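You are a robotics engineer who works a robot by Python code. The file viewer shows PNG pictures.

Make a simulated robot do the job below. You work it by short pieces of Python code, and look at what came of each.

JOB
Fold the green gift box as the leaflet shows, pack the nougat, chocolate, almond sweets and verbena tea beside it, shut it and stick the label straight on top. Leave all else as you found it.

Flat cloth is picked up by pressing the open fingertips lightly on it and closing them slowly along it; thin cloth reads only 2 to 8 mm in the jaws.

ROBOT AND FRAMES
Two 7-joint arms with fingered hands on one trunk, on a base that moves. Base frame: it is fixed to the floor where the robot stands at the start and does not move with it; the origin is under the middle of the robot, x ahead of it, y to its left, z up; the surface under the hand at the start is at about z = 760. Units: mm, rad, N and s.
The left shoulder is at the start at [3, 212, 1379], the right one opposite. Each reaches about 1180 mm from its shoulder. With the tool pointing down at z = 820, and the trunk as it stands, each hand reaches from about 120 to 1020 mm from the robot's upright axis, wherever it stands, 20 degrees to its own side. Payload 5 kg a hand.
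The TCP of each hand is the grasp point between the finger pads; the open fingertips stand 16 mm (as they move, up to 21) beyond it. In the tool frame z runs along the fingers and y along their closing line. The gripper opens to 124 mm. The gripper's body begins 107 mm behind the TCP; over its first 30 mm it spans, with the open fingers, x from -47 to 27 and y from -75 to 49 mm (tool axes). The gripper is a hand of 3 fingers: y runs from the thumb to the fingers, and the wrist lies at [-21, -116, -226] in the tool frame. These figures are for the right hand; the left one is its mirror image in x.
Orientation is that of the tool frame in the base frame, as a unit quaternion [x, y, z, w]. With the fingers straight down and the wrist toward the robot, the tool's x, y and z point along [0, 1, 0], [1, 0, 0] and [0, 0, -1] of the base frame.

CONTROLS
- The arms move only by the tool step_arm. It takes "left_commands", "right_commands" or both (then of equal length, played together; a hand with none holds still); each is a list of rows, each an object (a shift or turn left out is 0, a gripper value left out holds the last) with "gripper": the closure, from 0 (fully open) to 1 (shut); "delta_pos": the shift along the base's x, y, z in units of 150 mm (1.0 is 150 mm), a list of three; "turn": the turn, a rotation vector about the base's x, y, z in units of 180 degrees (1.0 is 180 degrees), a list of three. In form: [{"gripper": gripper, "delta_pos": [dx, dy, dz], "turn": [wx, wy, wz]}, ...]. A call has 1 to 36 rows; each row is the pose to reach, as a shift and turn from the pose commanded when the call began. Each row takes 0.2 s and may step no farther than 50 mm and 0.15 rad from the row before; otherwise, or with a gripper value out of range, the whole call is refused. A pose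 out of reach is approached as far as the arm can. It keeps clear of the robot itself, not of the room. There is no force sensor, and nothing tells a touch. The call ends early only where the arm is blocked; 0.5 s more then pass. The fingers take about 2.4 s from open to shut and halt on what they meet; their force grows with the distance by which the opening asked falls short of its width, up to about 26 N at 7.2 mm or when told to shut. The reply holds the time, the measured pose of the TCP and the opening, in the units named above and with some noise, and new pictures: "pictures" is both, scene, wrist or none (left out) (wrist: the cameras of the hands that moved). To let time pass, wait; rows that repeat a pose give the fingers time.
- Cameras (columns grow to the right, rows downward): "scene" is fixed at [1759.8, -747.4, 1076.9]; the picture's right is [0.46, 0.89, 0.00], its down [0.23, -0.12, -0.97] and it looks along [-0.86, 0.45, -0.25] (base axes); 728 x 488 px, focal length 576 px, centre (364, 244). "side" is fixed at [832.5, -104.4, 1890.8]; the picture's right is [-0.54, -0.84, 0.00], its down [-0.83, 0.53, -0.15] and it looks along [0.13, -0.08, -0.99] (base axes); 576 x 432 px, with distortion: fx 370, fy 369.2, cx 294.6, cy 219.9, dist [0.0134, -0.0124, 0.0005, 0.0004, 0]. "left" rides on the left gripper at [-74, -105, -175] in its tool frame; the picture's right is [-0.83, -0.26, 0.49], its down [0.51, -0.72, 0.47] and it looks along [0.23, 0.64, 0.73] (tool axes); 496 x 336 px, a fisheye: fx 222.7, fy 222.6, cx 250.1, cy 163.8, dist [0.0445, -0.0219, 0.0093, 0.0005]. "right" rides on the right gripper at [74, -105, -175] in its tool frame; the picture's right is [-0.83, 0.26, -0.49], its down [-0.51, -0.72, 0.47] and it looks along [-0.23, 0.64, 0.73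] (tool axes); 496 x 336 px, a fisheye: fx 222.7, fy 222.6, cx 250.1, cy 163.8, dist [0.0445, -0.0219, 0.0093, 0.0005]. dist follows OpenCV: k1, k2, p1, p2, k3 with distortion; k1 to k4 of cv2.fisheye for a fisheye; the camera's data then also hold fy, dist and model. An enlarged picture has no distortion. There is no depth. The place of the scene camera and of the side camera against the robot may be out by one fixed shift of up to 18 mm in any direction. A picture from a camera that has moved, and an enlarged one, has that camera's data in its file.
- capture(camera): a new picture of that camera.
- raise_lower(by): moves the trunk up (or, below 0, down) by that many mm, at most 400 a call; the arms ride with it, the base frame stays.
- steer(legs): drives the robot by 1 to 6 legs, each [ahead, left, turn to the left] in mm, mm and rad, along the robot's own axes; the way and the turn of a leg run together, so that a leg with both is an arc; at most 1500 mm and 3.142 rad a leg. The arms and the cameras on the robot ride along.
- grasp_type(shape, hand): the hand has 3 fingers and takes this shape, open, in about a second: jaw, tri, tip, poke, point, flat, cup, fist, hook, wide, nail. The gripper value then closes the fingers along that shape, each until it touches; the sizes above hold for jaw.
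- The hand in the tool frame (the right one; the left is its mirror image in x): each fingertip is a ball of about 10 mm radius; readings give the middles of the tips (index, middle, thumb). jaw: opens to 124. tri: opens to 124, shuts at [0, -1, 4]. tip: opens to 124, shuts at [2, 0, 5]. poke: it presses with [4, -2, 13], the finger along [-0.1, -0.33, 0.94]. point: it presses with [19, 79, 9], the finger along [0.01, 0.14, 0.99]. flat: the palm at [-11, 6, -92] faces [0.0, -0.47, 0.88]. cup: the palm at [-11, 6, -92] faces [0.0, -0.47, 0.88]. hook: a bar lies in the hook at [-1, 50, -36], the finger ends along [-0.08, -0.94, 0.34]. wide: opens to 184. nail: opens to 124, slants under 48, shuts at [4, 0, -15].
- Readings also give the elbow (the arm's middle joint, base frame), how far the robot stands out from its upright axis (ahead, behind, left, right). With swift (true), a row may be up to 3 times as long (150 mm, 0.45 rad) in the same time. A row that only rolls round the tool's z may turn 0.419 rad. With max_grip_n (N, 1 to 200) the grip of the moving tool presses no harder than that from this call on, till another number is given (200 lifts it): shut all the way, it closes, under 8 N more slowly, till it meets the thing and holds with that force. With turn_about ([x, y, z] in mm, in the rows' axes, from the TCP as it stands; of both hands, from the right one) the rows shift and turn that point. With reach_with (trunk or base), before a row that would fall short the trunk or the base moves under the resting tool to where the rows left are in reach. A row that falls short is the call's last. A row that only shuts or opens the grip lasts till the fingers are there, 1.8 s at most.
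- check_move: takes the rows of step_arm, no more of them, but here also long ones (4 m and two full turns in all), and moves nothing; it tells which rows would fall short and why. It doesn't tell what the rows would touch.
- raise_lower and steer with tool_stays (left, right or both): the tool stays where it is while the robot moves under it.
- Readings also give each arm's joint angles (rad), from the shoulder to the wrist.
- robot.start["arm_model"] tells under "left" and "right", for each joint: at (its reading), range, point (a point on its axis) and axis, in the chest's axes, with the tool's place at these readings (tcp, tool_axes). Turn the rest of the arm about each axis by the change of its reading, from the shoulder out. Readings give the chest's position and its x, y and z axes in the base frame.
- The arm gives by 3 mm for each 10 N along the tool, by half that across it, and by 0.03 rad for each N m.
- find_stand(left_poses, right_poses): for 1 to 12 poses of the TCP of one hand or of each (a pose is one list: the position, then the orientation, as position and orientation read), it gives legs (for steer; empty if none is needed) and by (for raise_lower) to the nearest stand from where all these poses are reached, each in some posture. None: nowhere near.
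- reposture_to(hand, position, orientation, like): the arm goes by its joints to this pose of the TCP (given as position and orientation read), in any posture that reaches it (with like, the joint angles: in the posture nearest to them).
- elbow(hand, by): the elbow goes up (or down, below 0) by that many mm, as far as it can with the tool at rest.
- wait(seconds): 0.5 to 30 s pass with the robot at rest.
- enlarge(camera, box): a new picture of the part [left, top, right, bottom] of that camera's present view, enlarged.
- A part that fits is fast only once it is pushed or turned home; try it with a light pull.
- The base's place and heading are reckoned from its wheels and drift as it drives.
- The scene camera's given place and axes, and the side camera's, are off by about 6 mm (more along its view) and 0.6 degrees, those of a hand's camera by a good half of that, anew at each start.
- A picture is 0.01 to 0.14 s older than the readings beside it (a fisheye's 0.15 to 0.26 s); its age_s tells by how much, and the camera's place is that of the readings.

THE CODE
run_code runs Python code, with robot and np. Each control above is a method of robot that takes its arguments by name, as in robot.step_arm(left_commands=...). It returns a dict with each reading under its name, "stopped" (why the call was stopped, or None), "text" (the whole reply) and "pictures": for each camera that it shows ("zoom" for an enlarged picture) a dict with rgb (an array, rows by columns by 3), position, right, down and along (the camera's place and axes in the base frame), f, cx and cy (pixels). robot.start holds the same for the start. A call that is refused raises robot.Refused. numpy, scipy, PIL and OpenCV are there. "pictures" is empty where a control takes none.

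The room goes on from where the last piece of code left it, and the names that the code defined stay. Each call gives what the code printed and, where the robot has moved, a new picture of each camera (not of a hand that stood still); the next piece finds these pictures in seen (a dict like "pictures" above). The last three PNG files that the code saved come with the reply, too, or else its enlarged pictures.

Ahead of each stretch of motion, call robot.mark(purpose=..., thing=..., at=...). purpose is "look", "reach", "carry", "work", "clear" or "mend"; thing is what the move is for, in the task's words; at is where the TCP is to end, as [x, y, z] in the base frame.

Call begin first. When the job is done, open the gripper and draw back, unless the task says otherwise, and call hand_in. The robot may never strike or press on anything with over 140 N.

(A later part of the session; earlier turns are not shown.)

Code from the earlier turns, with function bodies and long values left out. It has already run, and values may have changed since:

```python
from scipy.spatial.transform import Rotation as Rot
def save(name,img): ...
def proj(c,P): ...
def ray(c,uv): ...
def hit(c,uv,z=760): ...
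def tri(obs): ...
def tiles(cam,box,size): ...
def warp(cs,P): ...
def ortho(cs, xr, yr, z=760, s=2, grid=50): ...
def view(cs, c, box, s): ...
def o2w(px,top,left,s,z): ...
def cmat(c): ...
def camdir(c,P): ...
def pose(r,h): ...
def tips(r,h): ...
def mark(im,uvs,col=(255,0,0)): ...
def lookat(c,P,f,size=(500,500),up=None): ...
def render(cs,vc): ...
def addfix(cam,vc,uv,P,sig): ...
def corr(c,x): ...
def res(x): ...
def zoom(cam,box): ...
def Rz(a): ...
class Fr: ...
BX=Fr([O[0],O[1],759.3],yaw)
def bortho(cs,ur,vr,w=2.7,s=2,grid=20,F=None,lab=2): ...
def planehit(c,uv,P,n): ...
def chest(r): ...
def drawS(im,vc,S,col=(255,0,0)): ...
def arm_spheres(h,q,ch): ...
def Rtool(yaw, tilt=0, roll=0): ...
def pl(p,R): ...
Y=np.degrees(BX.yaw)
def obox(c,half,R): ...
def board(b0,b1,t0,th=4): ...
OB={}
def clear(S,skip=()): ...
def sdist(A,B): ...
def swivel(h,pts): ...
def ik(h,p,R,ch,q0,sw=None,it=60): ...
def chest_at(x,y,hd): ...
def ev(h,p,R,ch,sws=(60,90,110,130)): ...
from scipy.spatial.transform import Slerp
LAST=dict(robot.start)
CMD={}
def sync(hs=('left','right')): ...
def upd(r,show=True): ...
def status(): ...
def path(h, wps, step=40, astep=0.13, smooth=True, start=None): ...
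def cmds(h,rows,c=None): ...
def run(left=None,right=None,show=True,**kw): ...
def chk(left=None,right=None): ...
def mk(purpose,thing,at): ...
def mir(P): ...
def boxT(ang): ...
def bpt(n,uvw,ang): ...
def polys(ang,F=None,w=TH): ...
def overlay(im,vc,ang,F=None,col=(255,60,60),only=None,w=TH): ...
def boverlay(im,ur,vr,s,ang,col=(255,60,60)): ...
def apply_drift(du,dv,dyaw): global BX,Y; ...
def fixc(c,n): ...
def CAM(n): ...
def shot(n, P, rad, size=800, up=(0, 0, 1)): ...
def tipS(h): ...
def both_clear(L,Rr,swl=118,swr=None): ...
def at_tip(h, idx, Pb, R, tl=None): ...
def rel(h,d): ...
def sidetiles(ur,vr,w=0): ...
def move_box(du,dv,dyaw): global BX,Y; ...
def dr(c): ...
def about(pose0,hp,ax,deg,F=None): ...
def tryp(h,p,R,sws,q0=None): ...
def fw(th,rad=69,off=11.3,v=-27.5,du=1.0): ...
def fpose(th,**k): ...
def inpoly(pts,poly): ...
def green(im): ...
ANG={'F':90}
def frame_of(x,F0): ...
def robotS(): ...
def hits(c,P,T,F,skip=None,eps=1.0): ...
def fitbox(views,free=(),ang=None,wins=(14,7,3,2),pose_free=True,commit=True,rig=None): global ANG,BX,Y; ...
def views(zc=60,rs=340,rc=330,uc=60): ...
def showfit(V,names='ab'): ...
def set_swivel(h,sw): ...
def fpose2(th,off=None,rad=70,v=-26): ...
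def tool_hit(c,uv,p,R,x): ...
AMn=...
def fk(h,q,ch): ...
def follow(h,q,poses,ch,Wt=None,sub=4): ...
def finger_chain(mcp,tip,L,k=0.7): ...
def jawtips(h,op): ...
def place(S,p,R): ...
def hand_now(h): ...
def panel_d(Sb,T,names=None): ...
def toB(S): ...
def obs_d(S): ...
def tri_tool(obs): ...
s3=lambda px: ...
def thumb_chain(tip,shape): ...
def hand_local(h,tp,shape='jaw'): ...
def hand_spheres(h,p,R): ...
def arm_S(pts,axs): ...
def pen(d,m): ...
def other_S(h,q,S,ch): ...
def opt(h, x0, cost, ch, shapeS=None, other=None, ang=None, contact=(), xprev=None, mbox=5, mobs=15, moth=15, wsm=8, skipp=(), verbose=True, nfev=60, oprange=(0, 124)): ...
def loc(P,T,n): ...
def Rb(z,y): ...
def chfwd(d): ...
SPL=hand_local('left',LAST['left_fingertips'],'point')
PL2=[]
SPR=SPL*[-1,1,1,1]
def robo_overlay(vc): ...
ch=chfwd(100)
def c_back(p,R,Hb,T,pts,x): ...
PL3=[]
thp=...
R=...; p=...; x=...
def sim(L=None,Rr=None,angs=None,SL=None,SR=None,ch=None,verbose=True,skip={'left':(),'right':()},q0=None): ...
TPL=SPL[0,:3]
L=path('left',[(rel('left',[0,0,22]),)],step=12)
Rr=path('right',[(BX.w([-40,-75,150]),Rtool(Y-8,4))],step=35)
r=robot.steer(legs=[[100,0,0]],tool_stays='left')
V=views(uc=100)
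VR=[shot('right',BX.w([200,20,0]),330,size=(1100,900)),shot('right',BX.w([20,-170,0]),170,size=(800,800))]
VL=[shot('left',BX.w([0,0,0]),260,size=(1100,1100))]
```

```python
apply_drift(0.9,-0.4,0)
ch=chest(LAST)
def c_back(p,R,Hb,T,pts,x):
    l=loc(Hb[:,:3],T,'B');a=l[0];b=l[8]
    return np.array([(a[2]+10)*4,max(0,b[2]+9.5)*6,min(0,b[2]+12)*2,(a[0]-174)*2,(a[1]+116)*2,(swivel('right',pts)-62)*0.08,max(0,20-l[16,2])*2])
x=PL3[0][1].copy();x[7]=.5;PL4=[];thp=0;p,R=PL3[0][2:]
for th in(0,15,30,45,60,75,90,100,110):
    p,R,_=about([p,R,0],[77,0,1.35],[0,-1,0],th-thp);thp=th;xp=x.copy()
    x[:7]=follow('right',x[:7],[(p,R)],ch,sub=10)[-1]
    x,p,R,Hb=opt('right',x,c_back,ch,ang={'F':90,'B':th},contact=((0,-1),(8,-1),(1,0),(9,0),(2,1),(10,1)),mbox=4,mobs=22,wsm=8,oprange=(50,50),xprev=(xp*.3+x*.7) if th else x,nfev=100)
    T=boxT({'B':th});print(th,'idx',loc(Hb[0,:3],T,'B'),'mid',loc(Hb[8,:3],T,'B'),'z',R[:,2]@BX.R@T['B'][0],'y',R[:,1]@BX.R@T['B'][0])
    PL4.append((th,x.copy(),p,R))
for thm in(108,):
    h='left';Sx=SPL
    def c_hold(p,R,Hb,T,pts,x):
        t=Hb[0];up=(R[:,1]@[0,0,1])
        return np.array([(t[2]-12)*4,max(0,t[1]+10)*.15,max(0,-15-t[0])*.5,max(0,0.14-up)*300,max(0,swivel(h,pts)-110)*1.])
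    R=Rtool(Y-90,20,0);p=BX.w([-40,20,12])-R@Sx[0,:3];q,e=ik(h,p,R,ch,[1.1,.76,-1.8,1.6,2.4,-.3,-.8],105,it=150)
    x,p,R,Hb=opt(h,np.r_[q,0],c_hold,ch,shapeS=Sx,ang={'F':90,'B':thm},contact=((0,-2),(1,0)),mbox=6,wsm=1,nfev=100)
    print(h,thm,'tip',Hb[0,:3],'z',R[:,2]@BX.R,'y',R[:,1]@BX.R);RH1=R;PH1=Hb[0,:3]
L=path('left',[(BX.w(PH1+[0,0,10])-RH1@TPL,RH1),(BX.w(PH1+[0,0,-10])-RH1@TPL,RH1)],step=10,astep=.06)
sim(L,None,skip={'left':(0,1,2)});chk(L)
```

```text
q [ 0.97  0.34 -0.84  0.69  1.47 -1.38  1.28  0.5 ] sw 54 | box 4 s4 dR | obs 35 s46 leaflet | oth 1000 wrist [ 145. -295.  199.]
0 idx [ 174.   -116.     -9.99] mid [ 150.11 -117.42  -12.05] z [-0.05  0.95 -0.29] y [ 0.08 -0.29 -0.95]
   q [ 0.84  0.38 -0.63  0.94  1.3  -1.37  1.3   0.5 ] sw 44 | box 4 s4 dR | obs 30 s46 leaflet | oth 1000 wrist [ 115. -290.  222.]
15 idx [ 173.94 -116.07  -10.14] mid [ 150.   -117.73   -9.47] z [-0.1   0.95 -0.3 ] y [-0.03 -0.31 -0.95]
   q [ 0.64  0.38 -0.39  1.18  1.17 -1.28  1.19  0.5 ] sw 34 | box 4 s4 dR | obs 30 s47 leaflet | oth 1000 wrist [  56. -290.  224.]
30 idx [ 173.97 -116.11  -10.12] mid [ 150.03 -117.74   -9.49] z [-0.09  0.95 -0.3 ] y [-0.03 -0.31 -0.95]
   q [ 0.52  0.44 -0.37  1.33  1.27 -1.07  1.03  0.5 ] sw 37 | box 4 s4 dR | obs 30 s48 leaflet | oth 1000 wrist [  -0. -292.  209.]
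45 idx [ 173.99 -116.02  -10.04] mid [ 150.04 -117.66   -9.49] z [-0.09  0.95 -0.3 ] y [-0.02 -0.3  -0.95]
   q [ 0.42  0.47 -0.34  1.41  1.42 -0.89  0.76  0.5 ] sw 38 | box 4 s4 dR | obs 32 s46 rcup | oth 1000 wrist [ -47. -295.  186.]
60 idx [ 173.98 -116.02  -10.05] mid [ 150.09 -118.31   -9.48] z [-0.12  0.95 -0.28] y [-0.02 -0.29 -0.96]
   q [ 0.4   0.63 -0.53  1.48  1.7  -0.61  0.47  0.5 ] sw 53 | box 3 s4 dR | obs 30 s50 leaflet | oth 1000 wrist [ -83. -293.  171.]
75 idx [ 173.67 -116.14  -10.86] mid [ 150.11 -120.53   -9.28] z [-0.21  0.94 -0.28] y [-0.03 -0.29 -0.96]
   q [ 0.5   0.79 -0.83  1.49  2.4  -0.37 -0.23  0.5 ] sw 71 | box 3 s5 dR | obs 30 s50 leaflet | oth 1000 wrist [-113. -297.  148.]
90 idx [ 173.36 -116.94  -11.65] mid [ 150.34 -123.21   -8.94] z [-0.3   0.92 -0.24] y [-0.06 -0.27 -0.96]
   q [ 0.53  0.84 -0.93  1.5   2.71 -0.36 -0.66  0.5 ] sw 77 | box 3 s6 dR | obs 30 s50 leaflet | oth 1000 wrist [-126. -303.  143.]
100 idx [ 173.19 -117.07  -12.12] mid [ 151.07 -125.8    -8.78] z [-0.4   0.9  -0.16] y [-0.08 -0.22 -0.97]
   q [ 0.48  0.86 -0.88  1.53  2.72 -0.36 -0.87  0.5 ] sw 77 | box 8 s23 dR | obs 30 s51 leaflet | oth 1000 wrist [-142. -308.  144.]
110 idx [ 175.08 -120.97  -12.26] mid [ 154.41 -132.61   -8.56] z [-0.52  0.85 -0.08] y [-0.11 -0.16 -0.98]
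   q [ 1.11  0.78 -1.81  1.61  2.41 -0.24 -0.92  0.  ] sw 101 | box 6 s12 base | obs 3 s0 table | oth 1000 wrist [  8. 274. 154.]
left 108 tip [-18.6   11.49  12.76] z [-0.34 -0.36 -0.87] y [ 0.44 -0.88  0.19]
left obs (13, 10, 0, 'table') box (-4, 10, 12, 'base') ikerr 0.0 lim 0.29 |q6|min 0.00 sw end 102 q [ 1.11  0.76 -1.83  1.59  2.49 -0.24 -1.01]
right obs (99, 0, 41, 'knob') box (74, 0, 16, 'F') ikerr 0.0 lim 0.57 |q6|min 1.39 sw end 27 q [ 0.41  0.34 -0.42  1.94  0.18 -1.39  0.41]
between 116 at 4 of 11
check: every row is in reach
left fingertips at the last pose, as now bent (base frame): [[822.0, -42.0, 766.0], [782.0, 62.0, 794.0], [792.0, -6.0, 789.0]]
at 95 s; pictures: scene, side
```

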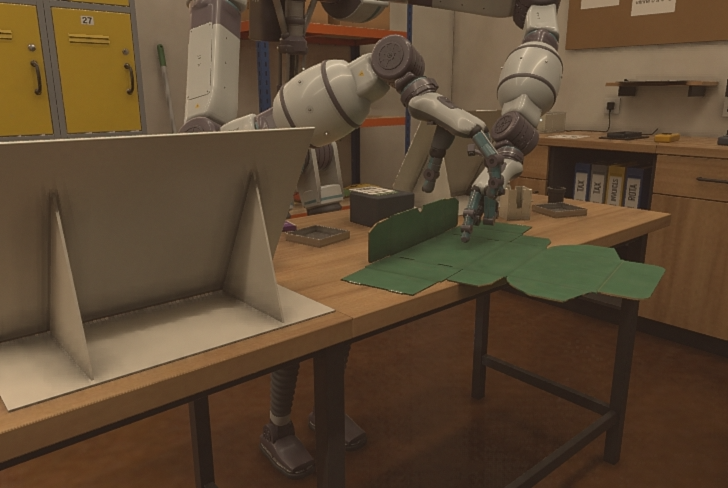

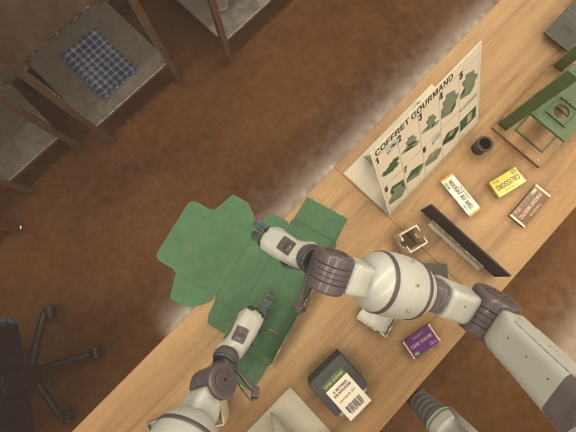

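```python
def stage2(h,Sx,ths,vt,mobs=22):
    sg=1 if h=='left' else -1
    def c(p,R,Hb,T,pts,x):
        l=loc(Hb[:,:3],T,'B');a=l[0];n=T['B'][0][:,2];pad=-(R[:,1]@BX.R)
        return np.r_[(a[2]+10)*4,(a[0]-150)*2,(a[1]-vt)*.5,np.maximum(0,(l[1:8,2]+Hb[1:8,3]))*2,max(0,swivel(h,pts)-115),max(0,35-swivel(h,pts)),max(0,0.1-pad@n)*30]
    th=ths[0];T=boxT({'B':th});R=Rtool(Y-90*sg,0,0);p=BX.w(bpt('B',[150,vt,-10],{'B':th}))-R@Sx[0,:3]
    q,e=ik(h,p,R,ch,LAST[h+'_joint angles'] if h=='left' else [1.1,.2,-1.2,.7,1.4,-1.6,-.8],105 if sg==1 else 65,it=150);x=np.r_[q,0];out=[];thp=th
    for th in ths:
        p,R,_=about([p,R,0],[77,0,1.35],[0,-1,0],th-thp);thp=th;xp=x.copy()
        x[:7]=follow(h,x[:7],[(p,R)],ch,sub=10)[-1]
        x,p,R,Hb=opt(h,x,c,ch,shapeS=Sx,ang={'F':90,'B':th},contact=((0,-1),(1,0),(2,1)),mbox=4,mobs=mobs,wsm=4,xprev=xp,nfev=100)
        T=boxT({'B':th});print(h,th,'idx',loc(Hb[0,:3],T,'B'),'z',R[:,2]@BX.R,'y',R[:,1]@BX.R);out.append((th,x.copy(),p,R))
    return out
S2L=stage2('left',SPL,(135,120,105,90,75,65,55),100)
S2R=stage2('right',SPR,(135,120,105,90,75,65,55),-100)
```

```text
q [ 1.36  0.88 -1.89  1.71  1.79 -0.44 -0.69  0.  ] sw 105 | box 0 s0 B | obs 51 s0 table | oth 1000 wrist [ 67. 307. 275.]
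left 135 idx [150. 100. -10.] z [-0.05 -0.05 -1.  ] y [ 0.09 -0.99  0.04]
   q [ 1.37  0.89 -1.88  1.7   1.79 -0.44 -0.68  0.  ] sw 105 | box -0 s0 B | obs 60 s0 table | oth 1000 wrist [ 76. 309. 283.]
left 120 idx [150. 100. -10.] z [-0.03 -0.06 -1.  ] y [ 0.11 -0.99  0.05]
   q [ 1.37  0.85 -1.83  1.6   1.92 -0.58 -0.77  0.  ] sw 103 | box 4 s18 dL | obs 65 s0 table | oth 1000 wrist [115. 301. 292.]
left 105 idx [149.99 100.3  -10.01] z [-0.11 -0.02 -0.99] y [ 0.09 -1.    0.01]
   q [ 1.3   0.75 -1.72  1.34  2.19 -0.88 -0.91  0.  ] sw 99 | box 4 s18 dL | obs 64 s0 table | oth 1000 wrist [189. 301. 273.]
left 90 idx [149.98 100.39 -10.02] z [-0.36 -0.02 -0.93] y [ 0.09 -1.   -0.01]
   q [ 1.25  0.6  -1.66  1.    2.36 -1.19 -0.97  0.  ] sw 98 | box 4 s16 dL | obs 59 s0 table | oth 1000 wrist [255. 302. 233.]
left 75 idx [149.99 100.15 -10.02] z [-0.59 -0.03 -0.81] y [ 0.09 -1.   -0.03]
   q [ 1.21  0.46 -1.63  0.68  2.45 -1.43 -1.01  0.  ] sw 97 | box 4 s16 dL | obs 53 s0 table | oth 1000 wrist [292. 304. 197.]
left 65 idx [150.   100.02 -10.03] z [-0.72 -0.04 -0.69] y [ 0.09 -1.   -0.04]
   q [ 1.07  0.41 -1.48  0.48  2.63 -1.5  -1.17  0.  ] sw 92 | box 4 s16 dL | obs 46 s41 lstand | oth 1000 wrist [269. 357. 117.]
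left 55 idx [149.99 100.79 -10.02] z [-0.74 -0.33 -0.59] y [ 0.26 -0.94  0.2 ]
   q [ 0.85  0.67 -0.9   1.39  1.47 -1.31 -1.14  0.  ] sw 64 | box 0 s0 B | obs 30 s47 leaflet | oth 1000 wrist [  43. -276.  303.]
right 135 idx [150.   -99.92 -10.01] z [-0.07 -0.09 -0.99] y [ 0.23  0.97 -0.1 ]
   q [ 0.88  0.65 -0.9   1.36  1.46 -1.32 -1.14  0.  ] sw 63 | box 5 s18 dR | obs 30 s47 leaflet | oth 1000 wrist [  58. -275.  313.]
right 120 idx [ 150. -100.  -10.] z [-0.06 -0.09 -0.99] y [ 0.23  0.97 -0.11]
   q [ 1.01  0.55 -0.99  1.2   1.41 -1.48 -1.11  0.  ] sw 63 | box 4 s18 dR | obs 54 s46 leaflet | oth 1000 wrist [ 120. -246.  331.]
right 105 idx [150.   -99.99 -10.01] z [-0.19 -0.21 -0.96] y [ 0.16  0.96 -0.24]
   q [ 1.16  0.35 -1.11  0.88  1.33 -1.69 -1.06  0.  ] sw 65 | box 4 s18 dR | obs 64 s0 table | oth 1000 wrist [ 203. -199.  333.]
right 90 idx [150.   -99.98 -10.02] z [-0.42 -0.37 -0.83] y [ 0.09  0.89 -0.44]
   q [ 1.32  0.11 -1.43  0.44  1.45 -1.69 -1.43  0.  ] sw 80 | box 3 s16 dR | obs 59 s0 table | oth 1000 wrist [ 262. -146.  321.]
right 75 idx [ 150.08 -100.23  -10.44] z [-0.36 -0.53 -0.77] y [-0.19  0.85 -0.5 ]
   q [ 1.38 -0.06 -1.9   0.23  1.67 -1.59 -1.61  0.  ] sw 106 | box 1 s23 lid | obs 51 s0 table | oth 1000 wrist [276. -95. 318.]
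right 65 idx [ 151.3  -125.3   -19.88] z [-0.21 -0.72 -0.66] y [-0.33  0.69 -0.64]
   q [ 1.34  0.64 -1.74  1.14  2.13 -1.06  0.49  0.  ] sw 100 | box -12 s6 dR | obs 31 s47 leaflet | oth 1000 wrist [ 102. -287.  284.]
right 55 idx [ 150.   -100.34  -13.65] z [-0.54  0.69 -0.49] y [ 0.68  0.02 -0.73]
at 95 s; pictures: none, as the robot has not moved
```

```python
RH1=Rb([-0.12,-0.27,-0.95],[0.25,-0.94,0.24]);PH1=np.array([-25,-12,12.7])
L=path('left',[(BX.w(PH1+[0,0,10])-RH1@TPL,RH1),(BX.w(PH1+[0,0,-9])-RH1@TPL,RH1)],step=10,astep=.06)
sim(L,None,skip={'left':(0,1,2)},angs={'F':90,'B':98})
G5=1-50/124;TJ=jawtips('right',50)
def bpose(th,dn=0,dv=0,du=0):
    ths=[a[0] for a in PL4];T=boxT({'B':th})['B']
    zz=np.array([np.interp(th,[0,15,60,75,90,100],v) for v in([-.06,-.09,-.12,-.2,-.29,-.38],[.95,.95,.95,.94,.92,.9],[-.29,-.3,-.28,-.27,-.24,-.17])])
    yy=np.array([np.interp(th,[0,90,100],v) for v in([-.01,-.05,-.07],[-.3,-.27,-.22],[-.95,-.96,-.97])])
    R=Rb(T[0]@zz,T[0]@yy);P=T[0]@np.array([174+du,-116+dv,-10.3+dn])+T[1]
    return [BX.w(P)-R@TJ[0],R,G5]
b0=bpose(0);bA=bpose(0,dn=-6,dv=-62,du=5);bB=bpose(0,dn=40,dv=-88,du=8)
Rm=Slerp([0,1],Rot.from_matrix([CMD['right'][1],b0[1]]))(0.62).as_matrix()
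APP=path('right',[(BX.w([135,-165,125]),Rm,G5*.7),bB,bpose(0,dn=-3,dv=-82,du=8),bA,bpose(0,dn=-5)],step=30)
LIFT=[bpose(t) for t in np.arange(0,97,6)]
for sw in(27,45,55):
    q0,e=ik('right',*pose(LAST,'right'),ch,LAST['right_joint angles'],sw);print('--',sw)
    qq=sim(L,APP,q0={'right':q0},skip={'left':range(23)})
    sim(L[-1:],LIFT,q0=qq,angs=[{'F':90,'B':t} for t in np.arange(0,97,6)],skip={'left':range(13),'right':(0,1,2,8,9,10)})
```

```text
left obs (14, 8, 0, 'table') box (-5, 0, 31, 'dL') ikerr 0.0 lim 0.27 |q6|min 0.00 sw end 108 q [ 1.26  0.7  -2.02  1.65  2.3  -0.05 -1.01]
right obs (99, 0, 41, 'knob') box (-19, 0, 25, 'tuck') ikerr 0.0 lim 0.57 |q6|min 1.39 sw end 27 q [ 0.41  0.34 -0.42  1.94  0.18 -1.39  0.41]
between 97 at 5 of 9
-- 27
left obs (14, 8, 0, 'table') box (35, 8, 25, 'F') ikerr 0.0 lim 0.27 |q6|min 0.00 sw end 108 q [ 1.26  0.7  -2.02  1.65  2.3  -0.05 -1.01]
right obs (29, 14, 46, 'leaflet') box (5, 18, 0, 'dR') ikerr 51.4 lim 0.00 |q6|min 1.44 sw end -5 q [ 0.93  0.04  0.15  0.56  0.48 -1.67  1.13]
between 119 at 1 of 19
left obs (14, 0, 0, 'table') box (7, 0, 18, 'base') ikerr 0.0 lim 0.55 |q6|min 0.05 sw end 108 q [ 1.26  0.7  -2.02  1.65  2.3  -0.05 -1.01]
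right obs (6, 16, 47, 'rcup') box (1, 15, 5, 'dR') ikerr 0.0 lim 0.31 |q6|min 1.31 sw end -9 q [ 0.28 -0.06  0.4   1.49  1.19 -1.31 -0.11]
between 101 at 16 of 17
-- 45
left obs (14, 8, 0, 'table') box (35, 8, 25, 'F') ikerr 0.0 lim 0.27 |q6|min 0.00 sw end 108 q [ 1.26  0.7  -2.02  1.65  2.3  -0.05 -1.01]
right obs (21, 13, 46, 'leaflet') box (5, 18, 0, 'dR') ikerr 1639.6 lim 0.00 |q6|min 1.38 sw end 154 q [-1.15 -0.4  -2.57  0.03 -2.86 -2.01  3.  ]
between 119 at 1 of 19
left obs (14, 0, 0, 'table') box (7, 0, 18, 'base') ikerr 0.0 lim 0.55 |q6|min 0.05 sw end 108 q [ 1.26  0.7  -2.02  1.65  2.3  -0.05 -1.01]
right obs (41, 0, 8, 'table') box (1, 15, 5, 'dR') ikerr 1637.9 lim 0.00 |q6|min 2.01 sw end 154 q [-1.15 -0.4  -2.57  0.03 -2.86 -2.01  3.  ]
between 101 at 16 of 17
-- 55
left obs (14, 8, 0, 'table') box (35, 8, 25, 'F') ikerr 0.0 lim 0.27 |q6|min 0.00 sw end 108 q [ 1.26  0.7  -2.02  1.65  2.3  -0.05 -1.01]
right obs (13, 13, 46, 'leaflet') box (5, 18, 0, 'dR') ikerr 48.2 lim 0.00 |q6|min 1.33 sw end 28 q [ 0.95  0.19 -0.41  0.56  1.04 -1.56  1.25]
between 119 at 1 of 19
left obs (14, 0, 0, 'table') box (7, 0, 18, 'base') ikerr 0.0 lim 0.55 |q6|min 0.05 sw end 108 q [ 1.26  0.7  -2.02  1.65  2.3  -0.05 -1.01]
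right obs (-18, 16, 47, 'rcup') box (1, 15, 5, 'dR') ikerr 0.0 lim 0.44 |q6|min 0.93 sw end 22 q [ 0.21  0.28 -0.    1.49  1.54 -0.95 -0.03]
between 101 at 16 of 17
at 95 s; pictures: none, as the robot has not moved
```

```python
def tab(h,poses,sws,q0,Sl):
    for nm,a in poses:
        o=[]
        for sw in sws:
            q,e=ik(h,a[0],a[1],ch,q0,sw,it=200)
            if e>3: o.append('    X      ');continue
            p,R,pts,axs=fk(h,q,ch);od=obs_d(np.vstack([place(Sl,p,R)[23:],arm_S(pts,axs)]));j=np.unravel_index(np.argmin(od),od.shape)
            o.append('%4d %-6s'%(od[j],list(OB)[j[0]][:6]))
        print(nm,'|'.join(o),q)
SJ=hand_local('right',TJ)
tab('right',[('bB',bB),('bA',bA)]+[(t,bpose(t)) for t in(0,15,30,45,60,75,85,95)],(10,25,40,55,70,85,100,115),PL4[2][1][:7],SJ)
```

```text
bB   23 leafle|  17 leafle|  13 leafle|  10 leafle|  10 leafle|  12 leafle|  17 leafle|  23 leafle [ 1.31  0.31 -1.94  0.3   2.53 -1.38  1.04]
bA     X      |    X      |    X      |    X      |    X      |    X      |    X      |    X       [ 1.25  0.2  -2.2   0.16  2.81 -1.37  0.98]
0   55 table |  55 table |  55 leafle|  45 leafle|  38 leafle|  35 leafle|  38 leafle|  45 leafle [ 1.31  0.34 -1.99  0.59  2.53 -1.16  1.18]
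15   61 table |  48 leafle|  33 leafle|  19 leafle|   9 leafle|   4 leafle|   8 leafle|  21 leafle [ 1.38  0.51 -2.01  0.94  2.52 -0.83  1.09]
30   56 leafle|  38 leafle|  22 leafle|   9 leafle|   0 leafle|  -4 leafle|  -4 leafle|   2 leafle [ 1.41  0.64 -2.03  1.17  2.59 -0.56  0.88]
45   52 leafle|  37 leafle|  25 leafle|  14 leafle|   7 leafle|   3 leafle|   2 leafle|    X       [ 1.39  0.73 -2.03  1.32  2.84 -0.34  0.42]
60   31 rcup  |  26 rcup  |  35 leafle|  27 leafle|  21 leafle|  17 leafle|  14 leafle|    X       [ 1.32  0.8  -1.98  1.35  2.84 -0.32 -0.37]
75   10 rcup  |   6 rcup  |  16 rcup  |  28 leafle|  29 leafle|  32 leafle|    X      |    X       [ 1.25  0.86 -1.92  1.34  2.84 -0.43 -0.87]
85   -2 rcup  |  -5 rcup  |   4 rcup  |  18 rcup  |  29 leafle|    X      |    X      |    X       [ 1.2   0.88 -1.88  1.32  2.84 -0.52 -1.11]
95  -13 rcup  | -15 rcup  |  -5 rcup  |   8 rcup  |  21 rcup  |    X      |    X      |    X       [ 1.15  0.9  -1.85  1.31  2.84 -0.59 -1.3 ]
at 95 s; pictures: none, as the robot has not moved
```

```python
def scoop(P,pitch,yaw=-5,g=G5):
    a=np.radians(pitch);b=np.radians(yaw)
    hz=np.array([np.sin(b),np.cos(b),0]);R=Rb(hz*np.cos(a)+[0,0,-np.sin(a)],-hz*np.sin(a)+[0,0,-np.cos(a)])
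    return [BX.w(P)-R@TJ[0],R,g]
sA=scoop([190,-186,45],60,yaw=8);Rm=Slerp([0,1],Rot.from_matrix([CMD['right'][1],sA[1]]))(0.6).as_matrix()
APP=path('right',[(BX.w([135,-135,125]),Rm,G5*.7),sA,scoop([189,-184,0],52,yaw=3),scoop([187,-174,-17],42,yaw=0),scoop([183,-153,-20],29,yaw=-3),scoop([178,-132,-18],20),bpose(0,dn=-5)],step=30,astep=.12)
RH1=Rb([-0.08,-0.29,-0.95],[0.27,-0.93,0.26]);PH1=np.array([-28,-8,12.7])
L=path('left',[(BX.w(PH1+[0,0,10])-RH1@TPL,RH1),(BX.w(PH1+[0,0,-9])-RH1@TPL,RH1)],step=10,astep=.06)
sim(L[-1:],None,skip={'left':range(23)},angs={'F':90,'B':95})
for sw in(27,40,50):
    q0,e=ik('right',*pose(LAST,'right'),ch,LAST['right_joint angles'],sw);print('--',sw)
    qq=sim(L,APP,q0={'right':q0},skip={'left':range(23)})
    sim(L[-1:],LIFT[:11],q0=qq,angs=[{'F':90,'B':t} for t in np.arange(0,97,6)],skip={'left':range(23),'right':(0,1,2,8,9,10)})
chk(L,APP)
```

```text
left obs (14, 0, 0, 'table') box (26, 0, 25, 'F') ikerr 0.0 lim 0.53 |q6|min 0.02 sw end 108 q [ 1.26  0.72 -2.03  1.68  2.28  0.02 -1.01]
right obs (99, 0, 41, 'knob') box (-9, 0, 25, 'tuck') ikerr 0.0 lim 0.57 |q6|min 1.39 sw end 27 q [ 0.41  0.34 -0.42  1.94  0.18 -1.39  0.41]
between 115 at 0 of 1
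-- 27
left obs (14, 8, 0, 'table') box (25, 8, 25, 'F') ikerr 0.0 lim 0.26 |q6|min 0.02 sw end 108 q [ 1.26  0.71 -2.03  1.68  2.25  0.02 -0.98]
right obs (41, 20, 8, 'table') box (5, 20, 0, 'dR') ikerr 0.0 lim 0.25 |q6|min 1.44 sw end -15 q [ 0.94 -0.    0.32  0.56  0.31 -1.69  1.08]
between 109 at 1 of 21
left obs (14, 0, 0, 'table') box (26, 0, 25, 'F') ikerr 0.0 lim 0.53 |q6|min 0.02 sw end 108 q [ 1.26  0.71 -2.03  1.68  2.25  0.02 -0.98]
right obs (39, 10, 50, 'leaflet') box (4, 0, 13, 'eBR') ikerr 0.0 lim 0.25 |q6|min 1.50 sw end -20 q [ 0.46 -0.15  0.48  1.41  0.75 -1.5   0.45]
between 139 at 10 of 11
-- 40
left obs (14, 8, 0, 'table') box (25, 8, 25, 'F') ikerr 0.0 lim 0.26 |q6|min 0.02 sw end 108 q [ 1.26  0.71 -2.03  1.68  2.25  0.02 -0.98]
right obs (41, 20, 8, 'table') box (5, 20, 0, 'dR') ikerr 0.0 lim 0.24 |q6|min 1.40 sw end -2 q [ 0.93  0.06  0.1   0.56  0.52 -1.66  1.14]
between 109 at 1 of 21
left obs (14, 0, 0, 'table') box (26, 0, 25, 'F') ikerr 0.0 lim 0.53 |q6|min 0.02 sw end 108 q [ 1.26  0.71 -2.03  1.68  2.25  0.02 -0.98]
right obs (38, 10, 50, 'leaflet') box (4, 0, 13, 'eBR') ikerr 0.0 lim 0.32 |q6|min 1.39 sw end -7 q [ 0.41 -0.02  0.3   1.41  0.9  -1.39  0.55]
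between 139 at 10 of 11
-- 50
left obs (14, 8, 0, 'table') box (25, 8, 25, 'F') ikerr 0.0 lim 0.26 |q6|min 0.02 sw end 108 q [ 1.26  0.71 -2.03  1.68  2.25  0.02 -0.98]
right obs (41, 20, 8, 'table') box (5, 20, 0, 'dR') ikerr 0.0 lim 0.25 |q6|min 1.36 sw end 8 q [ 0.93  0.11 -0.08  0.56  0.71 -1.63  1.19]
between 109 at 1 of 21
left obs (14, 0, 0, 'table') box (26, 0, 25, 'F') ikerr 0.0 lim 0.53 |q6|min 0.02 sw end 108 q [ 1.26  0.71 -2.03  1.68  2.25  0.02 -0.98]
right obs (37, 10, 50, 'leaflet') box (4, 0, 13, 'eBR') ikerr 0.0 lim 0.36 |q6|min 1.28 sw end 4 q [ 0.38  0.1   0.14  1.41  1.03 -1.28  0.63]
between 139 at 10 of 11
check: every row is in reach
left fingertips at the last pose, as now bent (base frame): [[823.0, -64.0, 766.0], [785.0, 38.0, 805.0], [791.0, -29.0, 788.0]]
right fingertips at the last pose, as now bent (base frame): [[1058.0, -74.0, 712.0], [1037.0, -86.0, 712.0], [1034.0, -42.0, 850.0]]
at 98 s; pictures: scene, side
```

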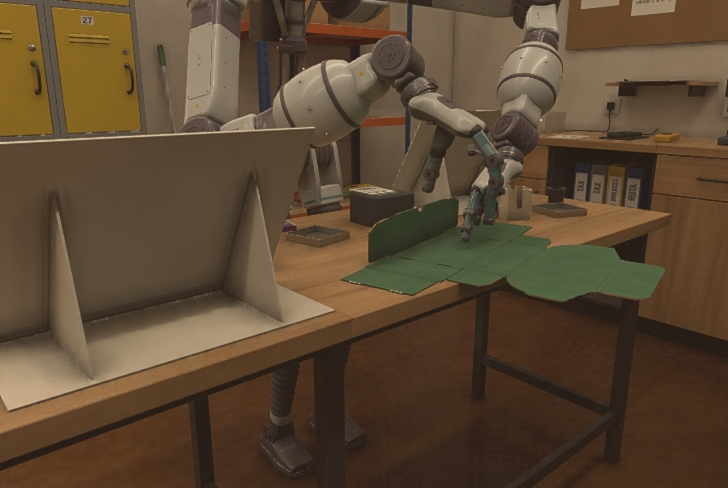

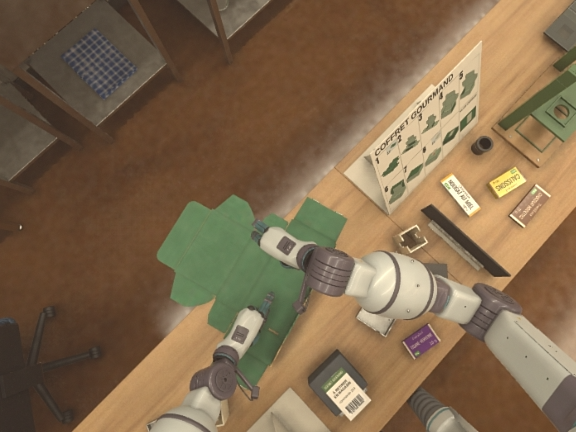

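```python
mk('reach','green gift box: back wall',APP[-1][0])
set_swivel('right',58);status()
k=int(np.argmin([np.linalg.norm(a[0]-sA[0]) for a in APP]))+1;print(k,len(APP))
r=run(L,APP[:k])
V=views(uc=100);fitbox(V,['F']);showfit(V)
vc=shot('right',BX.w([180,-160,0]),120);save('c.png',overlay(drawS(vc['rgb'].copy(),vc,tipS('right')),vc,ANG))
```

```text
elbow by 113 None
left point tcp(box) [ 23.04 103.4   11.5 ] err [-1.25  0.21 -0.4 ] [ 0.02  0.11 -0.01] open 119.0 sw 122 (93, 'lfin1')
    tips(tool) [[-18.9, 77.2, -0.2], [13.9, -8.7, -68.8], [-22.8, 36.4, -33.2]] box [[14.9, 25.1, 22.7], [34.3, 123.6, 78.4], [4.8, 69.3, 49.6]] q [1.543, 0.651, -2.311, 1.691, 2.302, 0.017, -1.007]
right jaw tcp(box) [ 59.18 -95.76 150.  ] err [2.29 0.48 1.7 ] [-0.05 -0.15 -0.09] open 116.7 sw 57 (159, 'div')
    tips(tool) [[8.3, 70.6, 3.9], [-16.4, 72.5, 4.8], [-0.1, -71.9, 1.8]] box [[130.3, -97.4, 151.2], [128.9, -122.1, 150.4], [-11.7, -85.9, 143.1]] q [0.7, 0.674, -0.885, 1.937, 0.351, -1.269, 0.853]
14 21
left point tcp(box) [-31.09  66.62 -15.1 ] err [-0.42 -1.35  4.38] [-0.98 -0.39  0.22] open 0.0 sw 107 (30, 'lstand')
    tips(tool) [[-18.7, 78.1, -0.2], [13.9, -8.7, -68.8], [-22.8, 36.4, -33.2]] box [[-27.9, -9.7, 9.6], [-15.1, 99.1, 45.7], [-40.7, 37.9, 29.9]] q [1.236, 0.73, -2.005, 1.693, 2.208, 0.023, -0.956]
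right jaw tcp(box) [ 188.58 -157.63   71.9 ] err [ 2.69 -0.12  4.02] [-0.24  0.12  0.04] open 48.9 sw 31 (143, 'leaflet')
    tips(tool) [[8.6, 33.9, 5.0], [-16.1, 35.4, 4.8], [0.6, -35.2, 3.7]] box [[193.7, -185.5, 50.8], [169.0, -183.8, 50.2], [193.3, -125.5, 86.0]] q [0.874, 0.211, -0.531, 1.08, 0.379, -1.723, 1.782]
fit [-0.12 -0.01 -0.01] {'F': 90.7} med res 0.33 {'base': 19, 'F': 39, 'lid': 9, 'tuck': 92, 'eBL': 30, 'eFL': 3, 'dL': 58, 'SL': 6, 'IL': 15, 'eBR': 20, 'eFR': 21, 'dR': 36, 'B': 2, 'SR': 6, 'spR': 1, 'IR': 37}
at 104 s; pictures: scene, right, left, side, a.png, b.png, c.png
```

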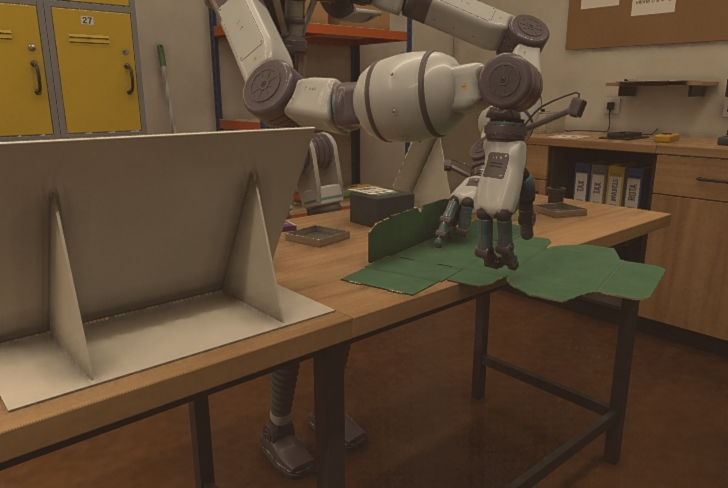

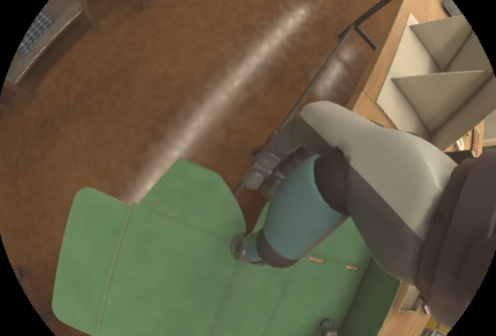

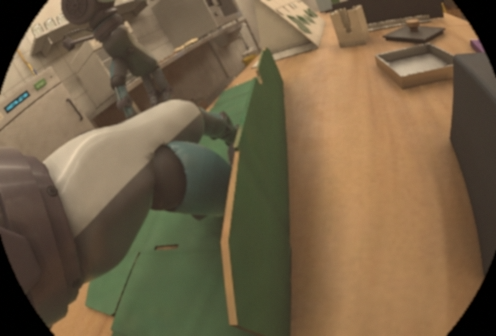

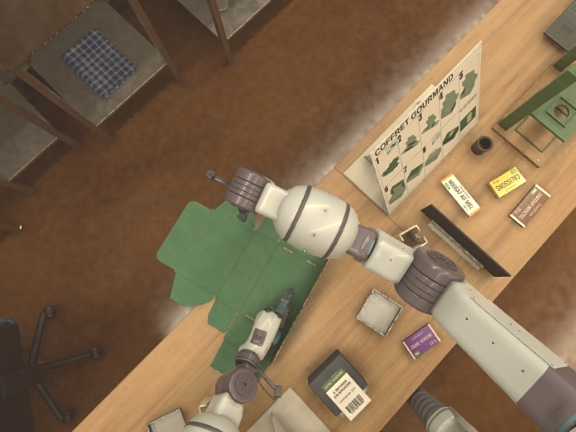

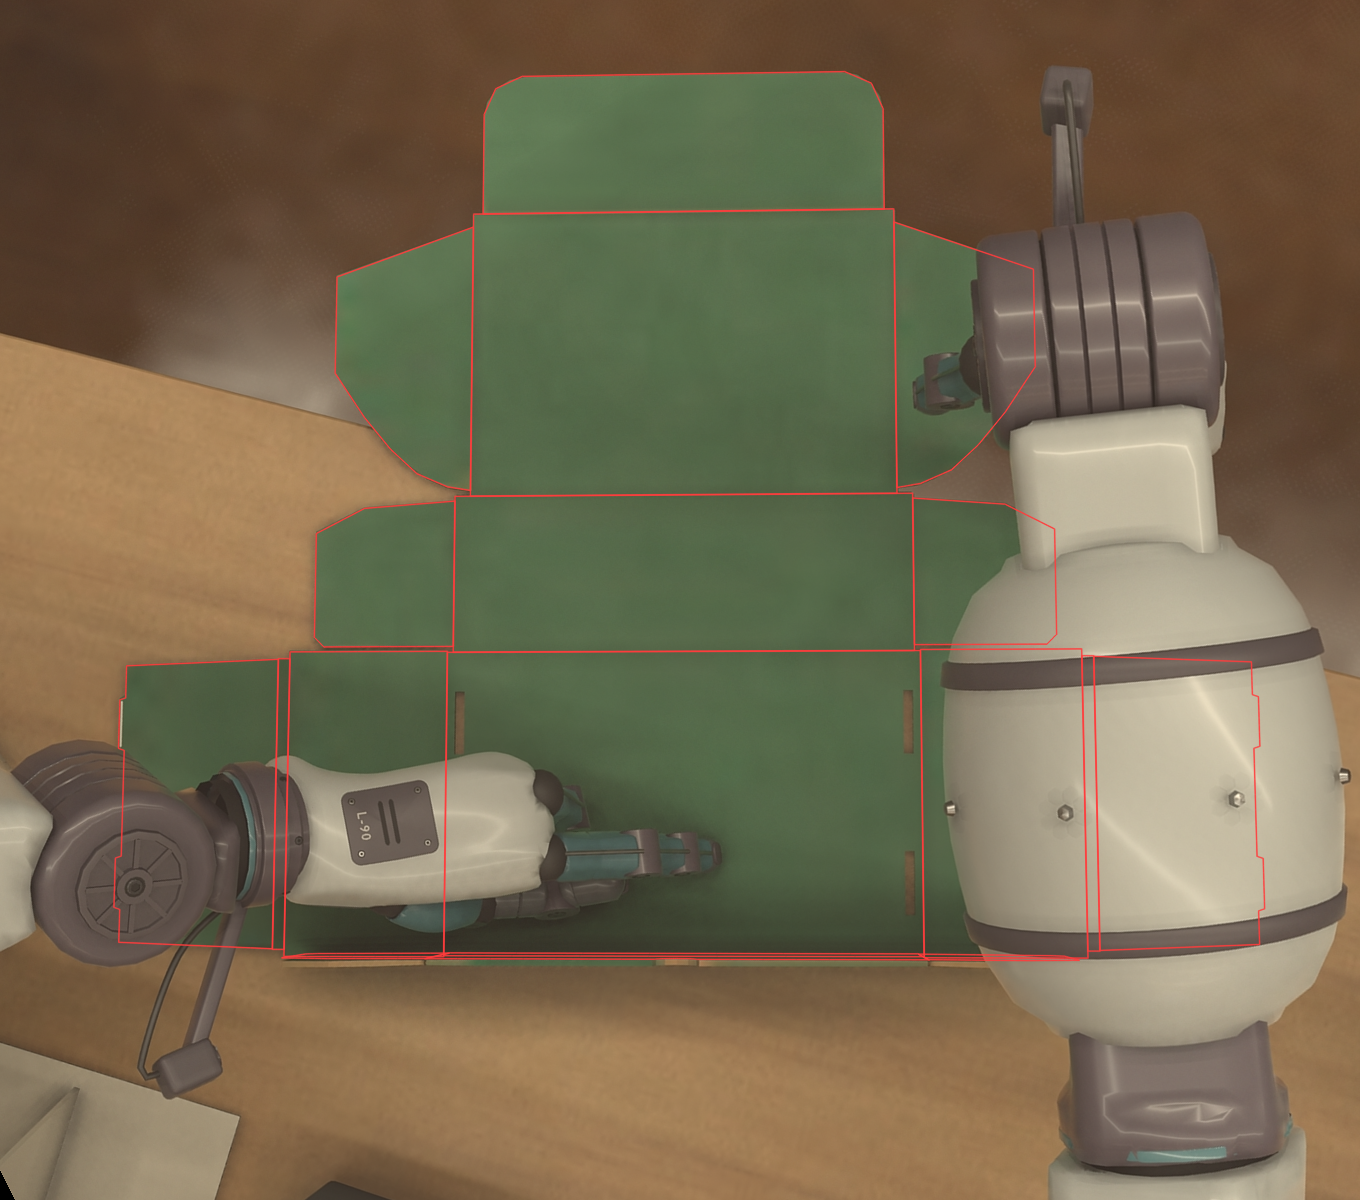

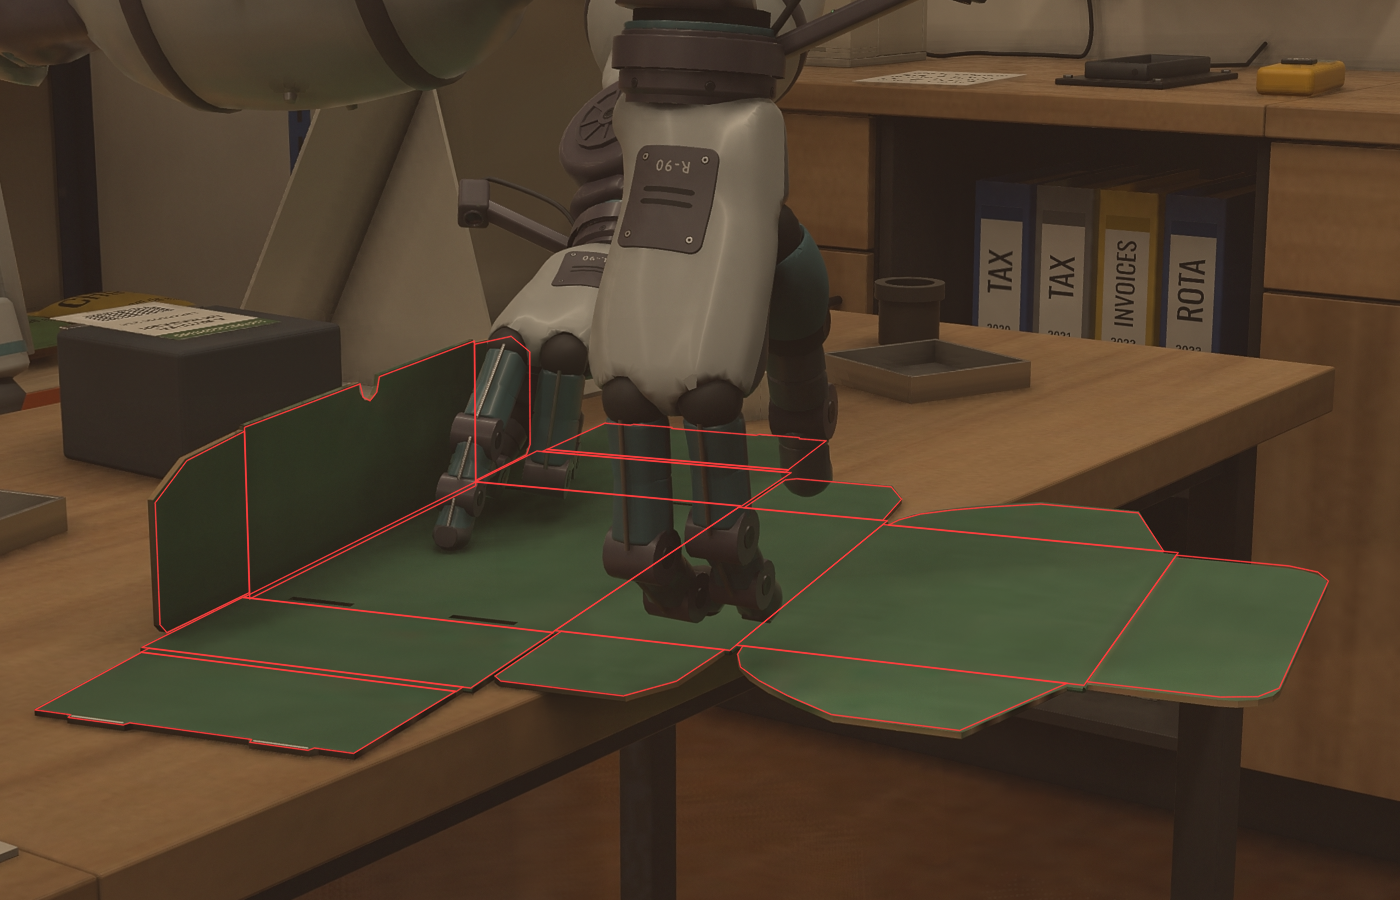

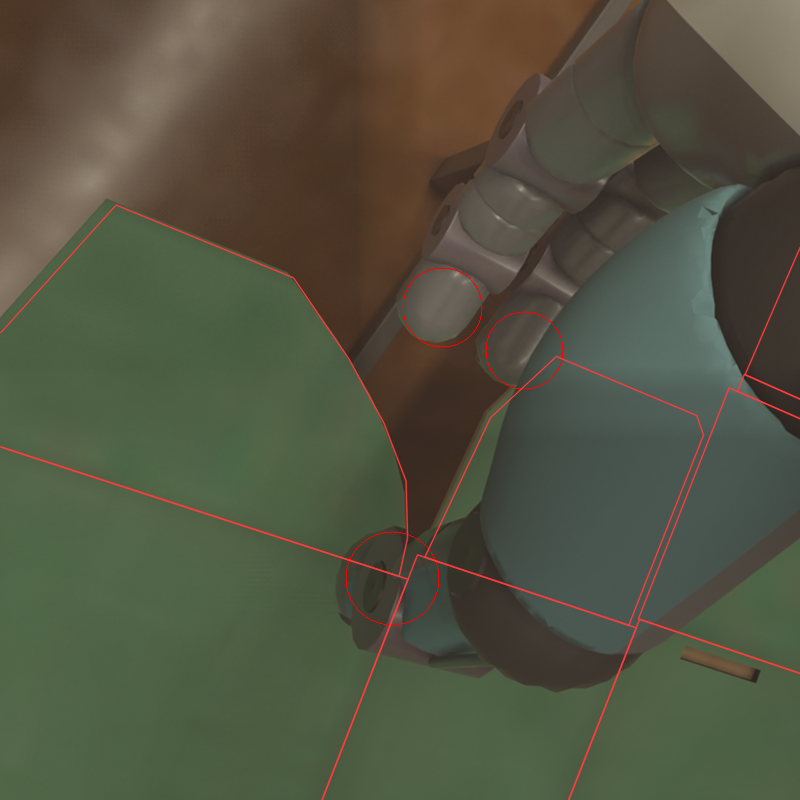

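```python
sync(['right'])
A2=path('right',[scoop([189,-184,0],52,yaw=3),scoop([187,-174,-17],42,yaw=0),scoop([183,-153,-20],29,yaw=-3),scoop([178,-132,-19],20),bpose(0,dn=-6)],step=20,astep=.1)
sim(None,A2,skip={'left':range(23)})
r=run(None,A2)
vc=shot('scene',BX.w([170,-130,10]),110);save('a.png',overlay(drawS(vc['rgb'].copy(),vc,tipS('right')),vc,ANG))
vc=shot('right',BX.w([180,-140,0]),100);save('c.png',overlay(drawS(vc['rgb'].copy(),vc,tipS('right')),vc,ANG))
```

```text
left obs (14, 0, 0, 'table') box (25, 0, 25, 'F') ikerr 0.0 lim 0.53 |q6|min 0.02 sw end 108 q [ 1.25  0.72 -2.03  1.68  2.22  0.02 -0.95]
right obs (41, 8, 8, 'table') box (6, 8, 0, 'dR') ikerr 0.0 lim 0.35 |q6|min 1.55 sw end 19 q [ 0.94  0.15 -0.25  0.55  0.88 -1.59  1.22]
between 189 at 8 of 9
left point tcp(box) [-30.43  67.25 -13.  ] err [ 0.13 -0.74  6.48] [-0.98 -0.39  0.22] open 119.2 sw 107 (30, 'lstand')
    tips(tool) [[-19.9, 77.5, -0.1], [13.9, -8.7, -68.8], [-22.8, 36.4, -33.2]] box [[-28.5, -8.9, 11.6], [-14.5, 99.7, 47.8], [-40.0, 38.5, 32.0]] q [1.236, 0.728, -2.007, 1.693, 2.21, 0.023, -0.956]
right jaw tcp(box) [ 165.95 -111.84   16.8 ] err [-0.7  -1.2  -1.42] [ 0.08 -0.01 -0.12] open 48.9 sw 18 (73, 'leaflet')
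    tips(tool) [[8.6, 33.9, 5.0], [-14.6, 34.7, 4.7], [0.6, -35.2, 3.7]] box [[173.9, -116.5, -17.3], [150.7, -118.2, -17.4], [166.7, -98.0, 49.4]] q [0.929, 0.148, -0.234, 0.562, 0.866, -1.597, 1.218]
at 107 s; pictures: scene, right, left, side, a.png, c.png
```

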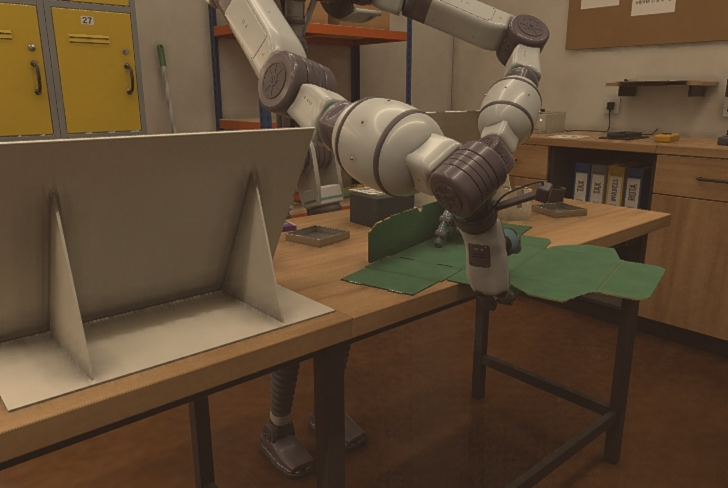

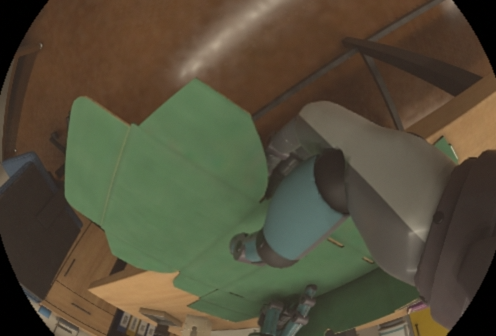

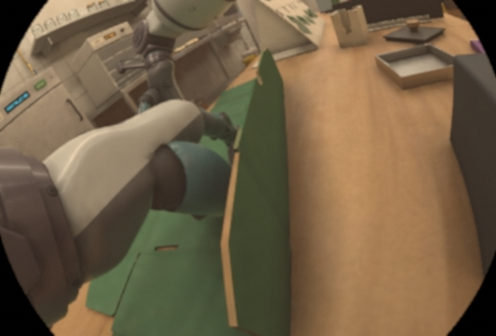

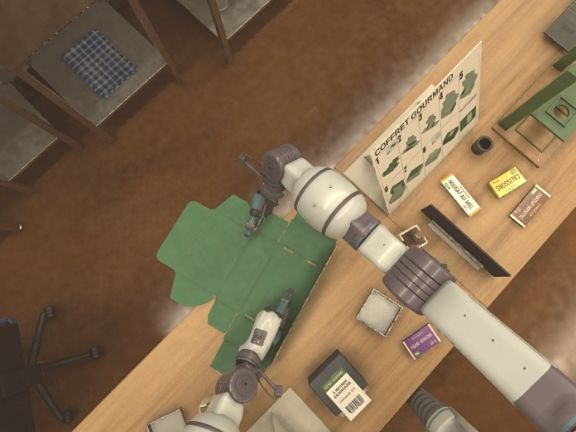

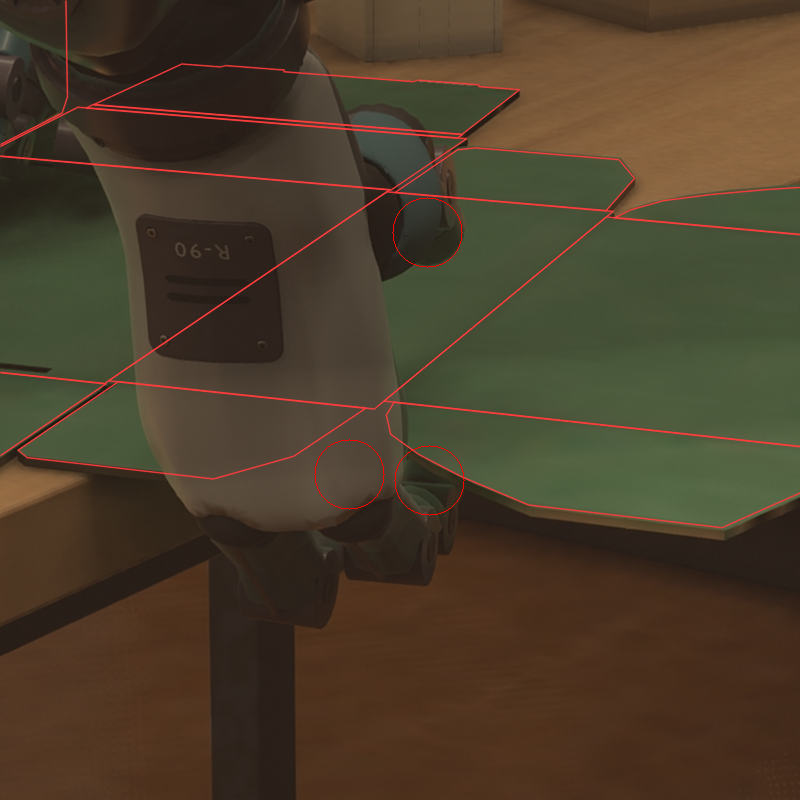

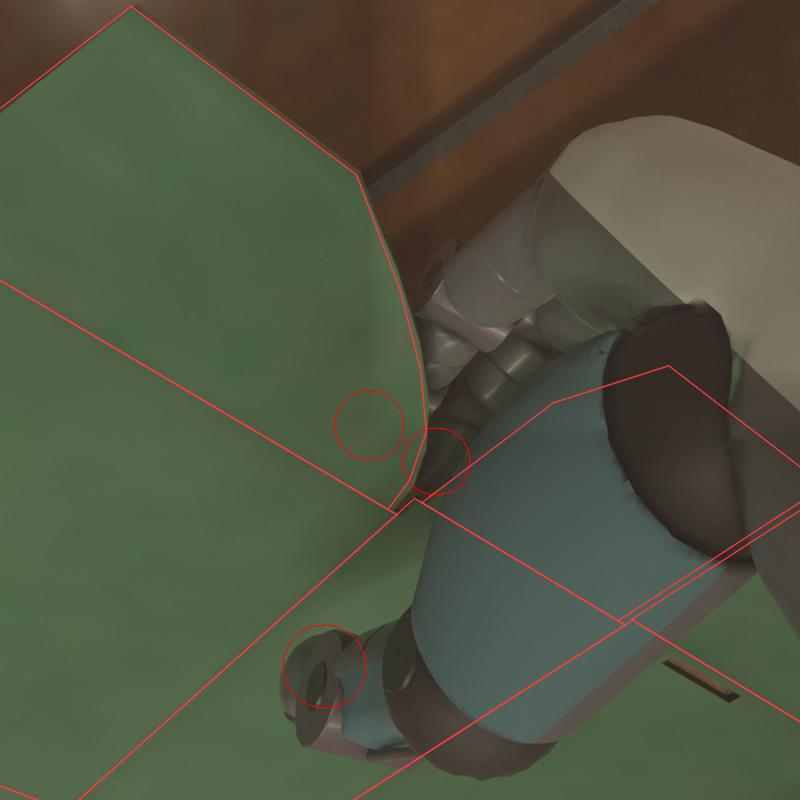

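```python
import inspect
print(ANG, Y)
status()
```

```text
{'F': np.float64(90.73975469478147), 'lid': np.float64(-0.19931253025052434), 'eFR': np.float64(-0.5652154466737876), 'eFL': np.float64(-0.3197533401154792)} 28.028353824749374
left point tcp(box) [-30.43  67.25 -13.  ] err [ 0.13 -0.74  6.48] [-0.98 -0.39  0.22] open 119.2 sw 107 (30, 'lstand')
    tips(tool) [[-19.9, 77.5, -0.1], [13.9, -8.7, -68.8], [-22.8, 36.4, -33.2]] box [[-28.5, -8.9, 11.6], [-14.5, 99.7, 47.8], [-40.0, 38.5, 32.0]] q [1.236, 0.728, -2.007, 1.693, 2.21, 0.023, -0.956]
right jaw tcp(box) [ 165.95 -111.84   16.8 ] err [-0.7  -1.2  -1.42] [ 0.08 -0.01 -0.12] open 48.9 sw 18 (73, 'leaflet')
    tips(tool) [[8.6, 33.9, 5.0], [-14.6, 34.7, 4.7], [0.6, -35.2, 3.7]] box [[173.9, -116.5, -17.3], [150.7, -118.2, -17.4], [166.7, -98.0, 49.4]] q [0.929, 0.148, -0.234, 0.562, 0.866, -1.597, 1.218]
at 107 s; pictures: none, as the robot has not moved
```

```python
V=views()
showfit(V)
v=shot('right',BX.w([160,-110,0]),200,size=(900,700));save('c.png',v['rgb'])
```

```text
at 107 s; pictures: a.png, b.png, c.png
```

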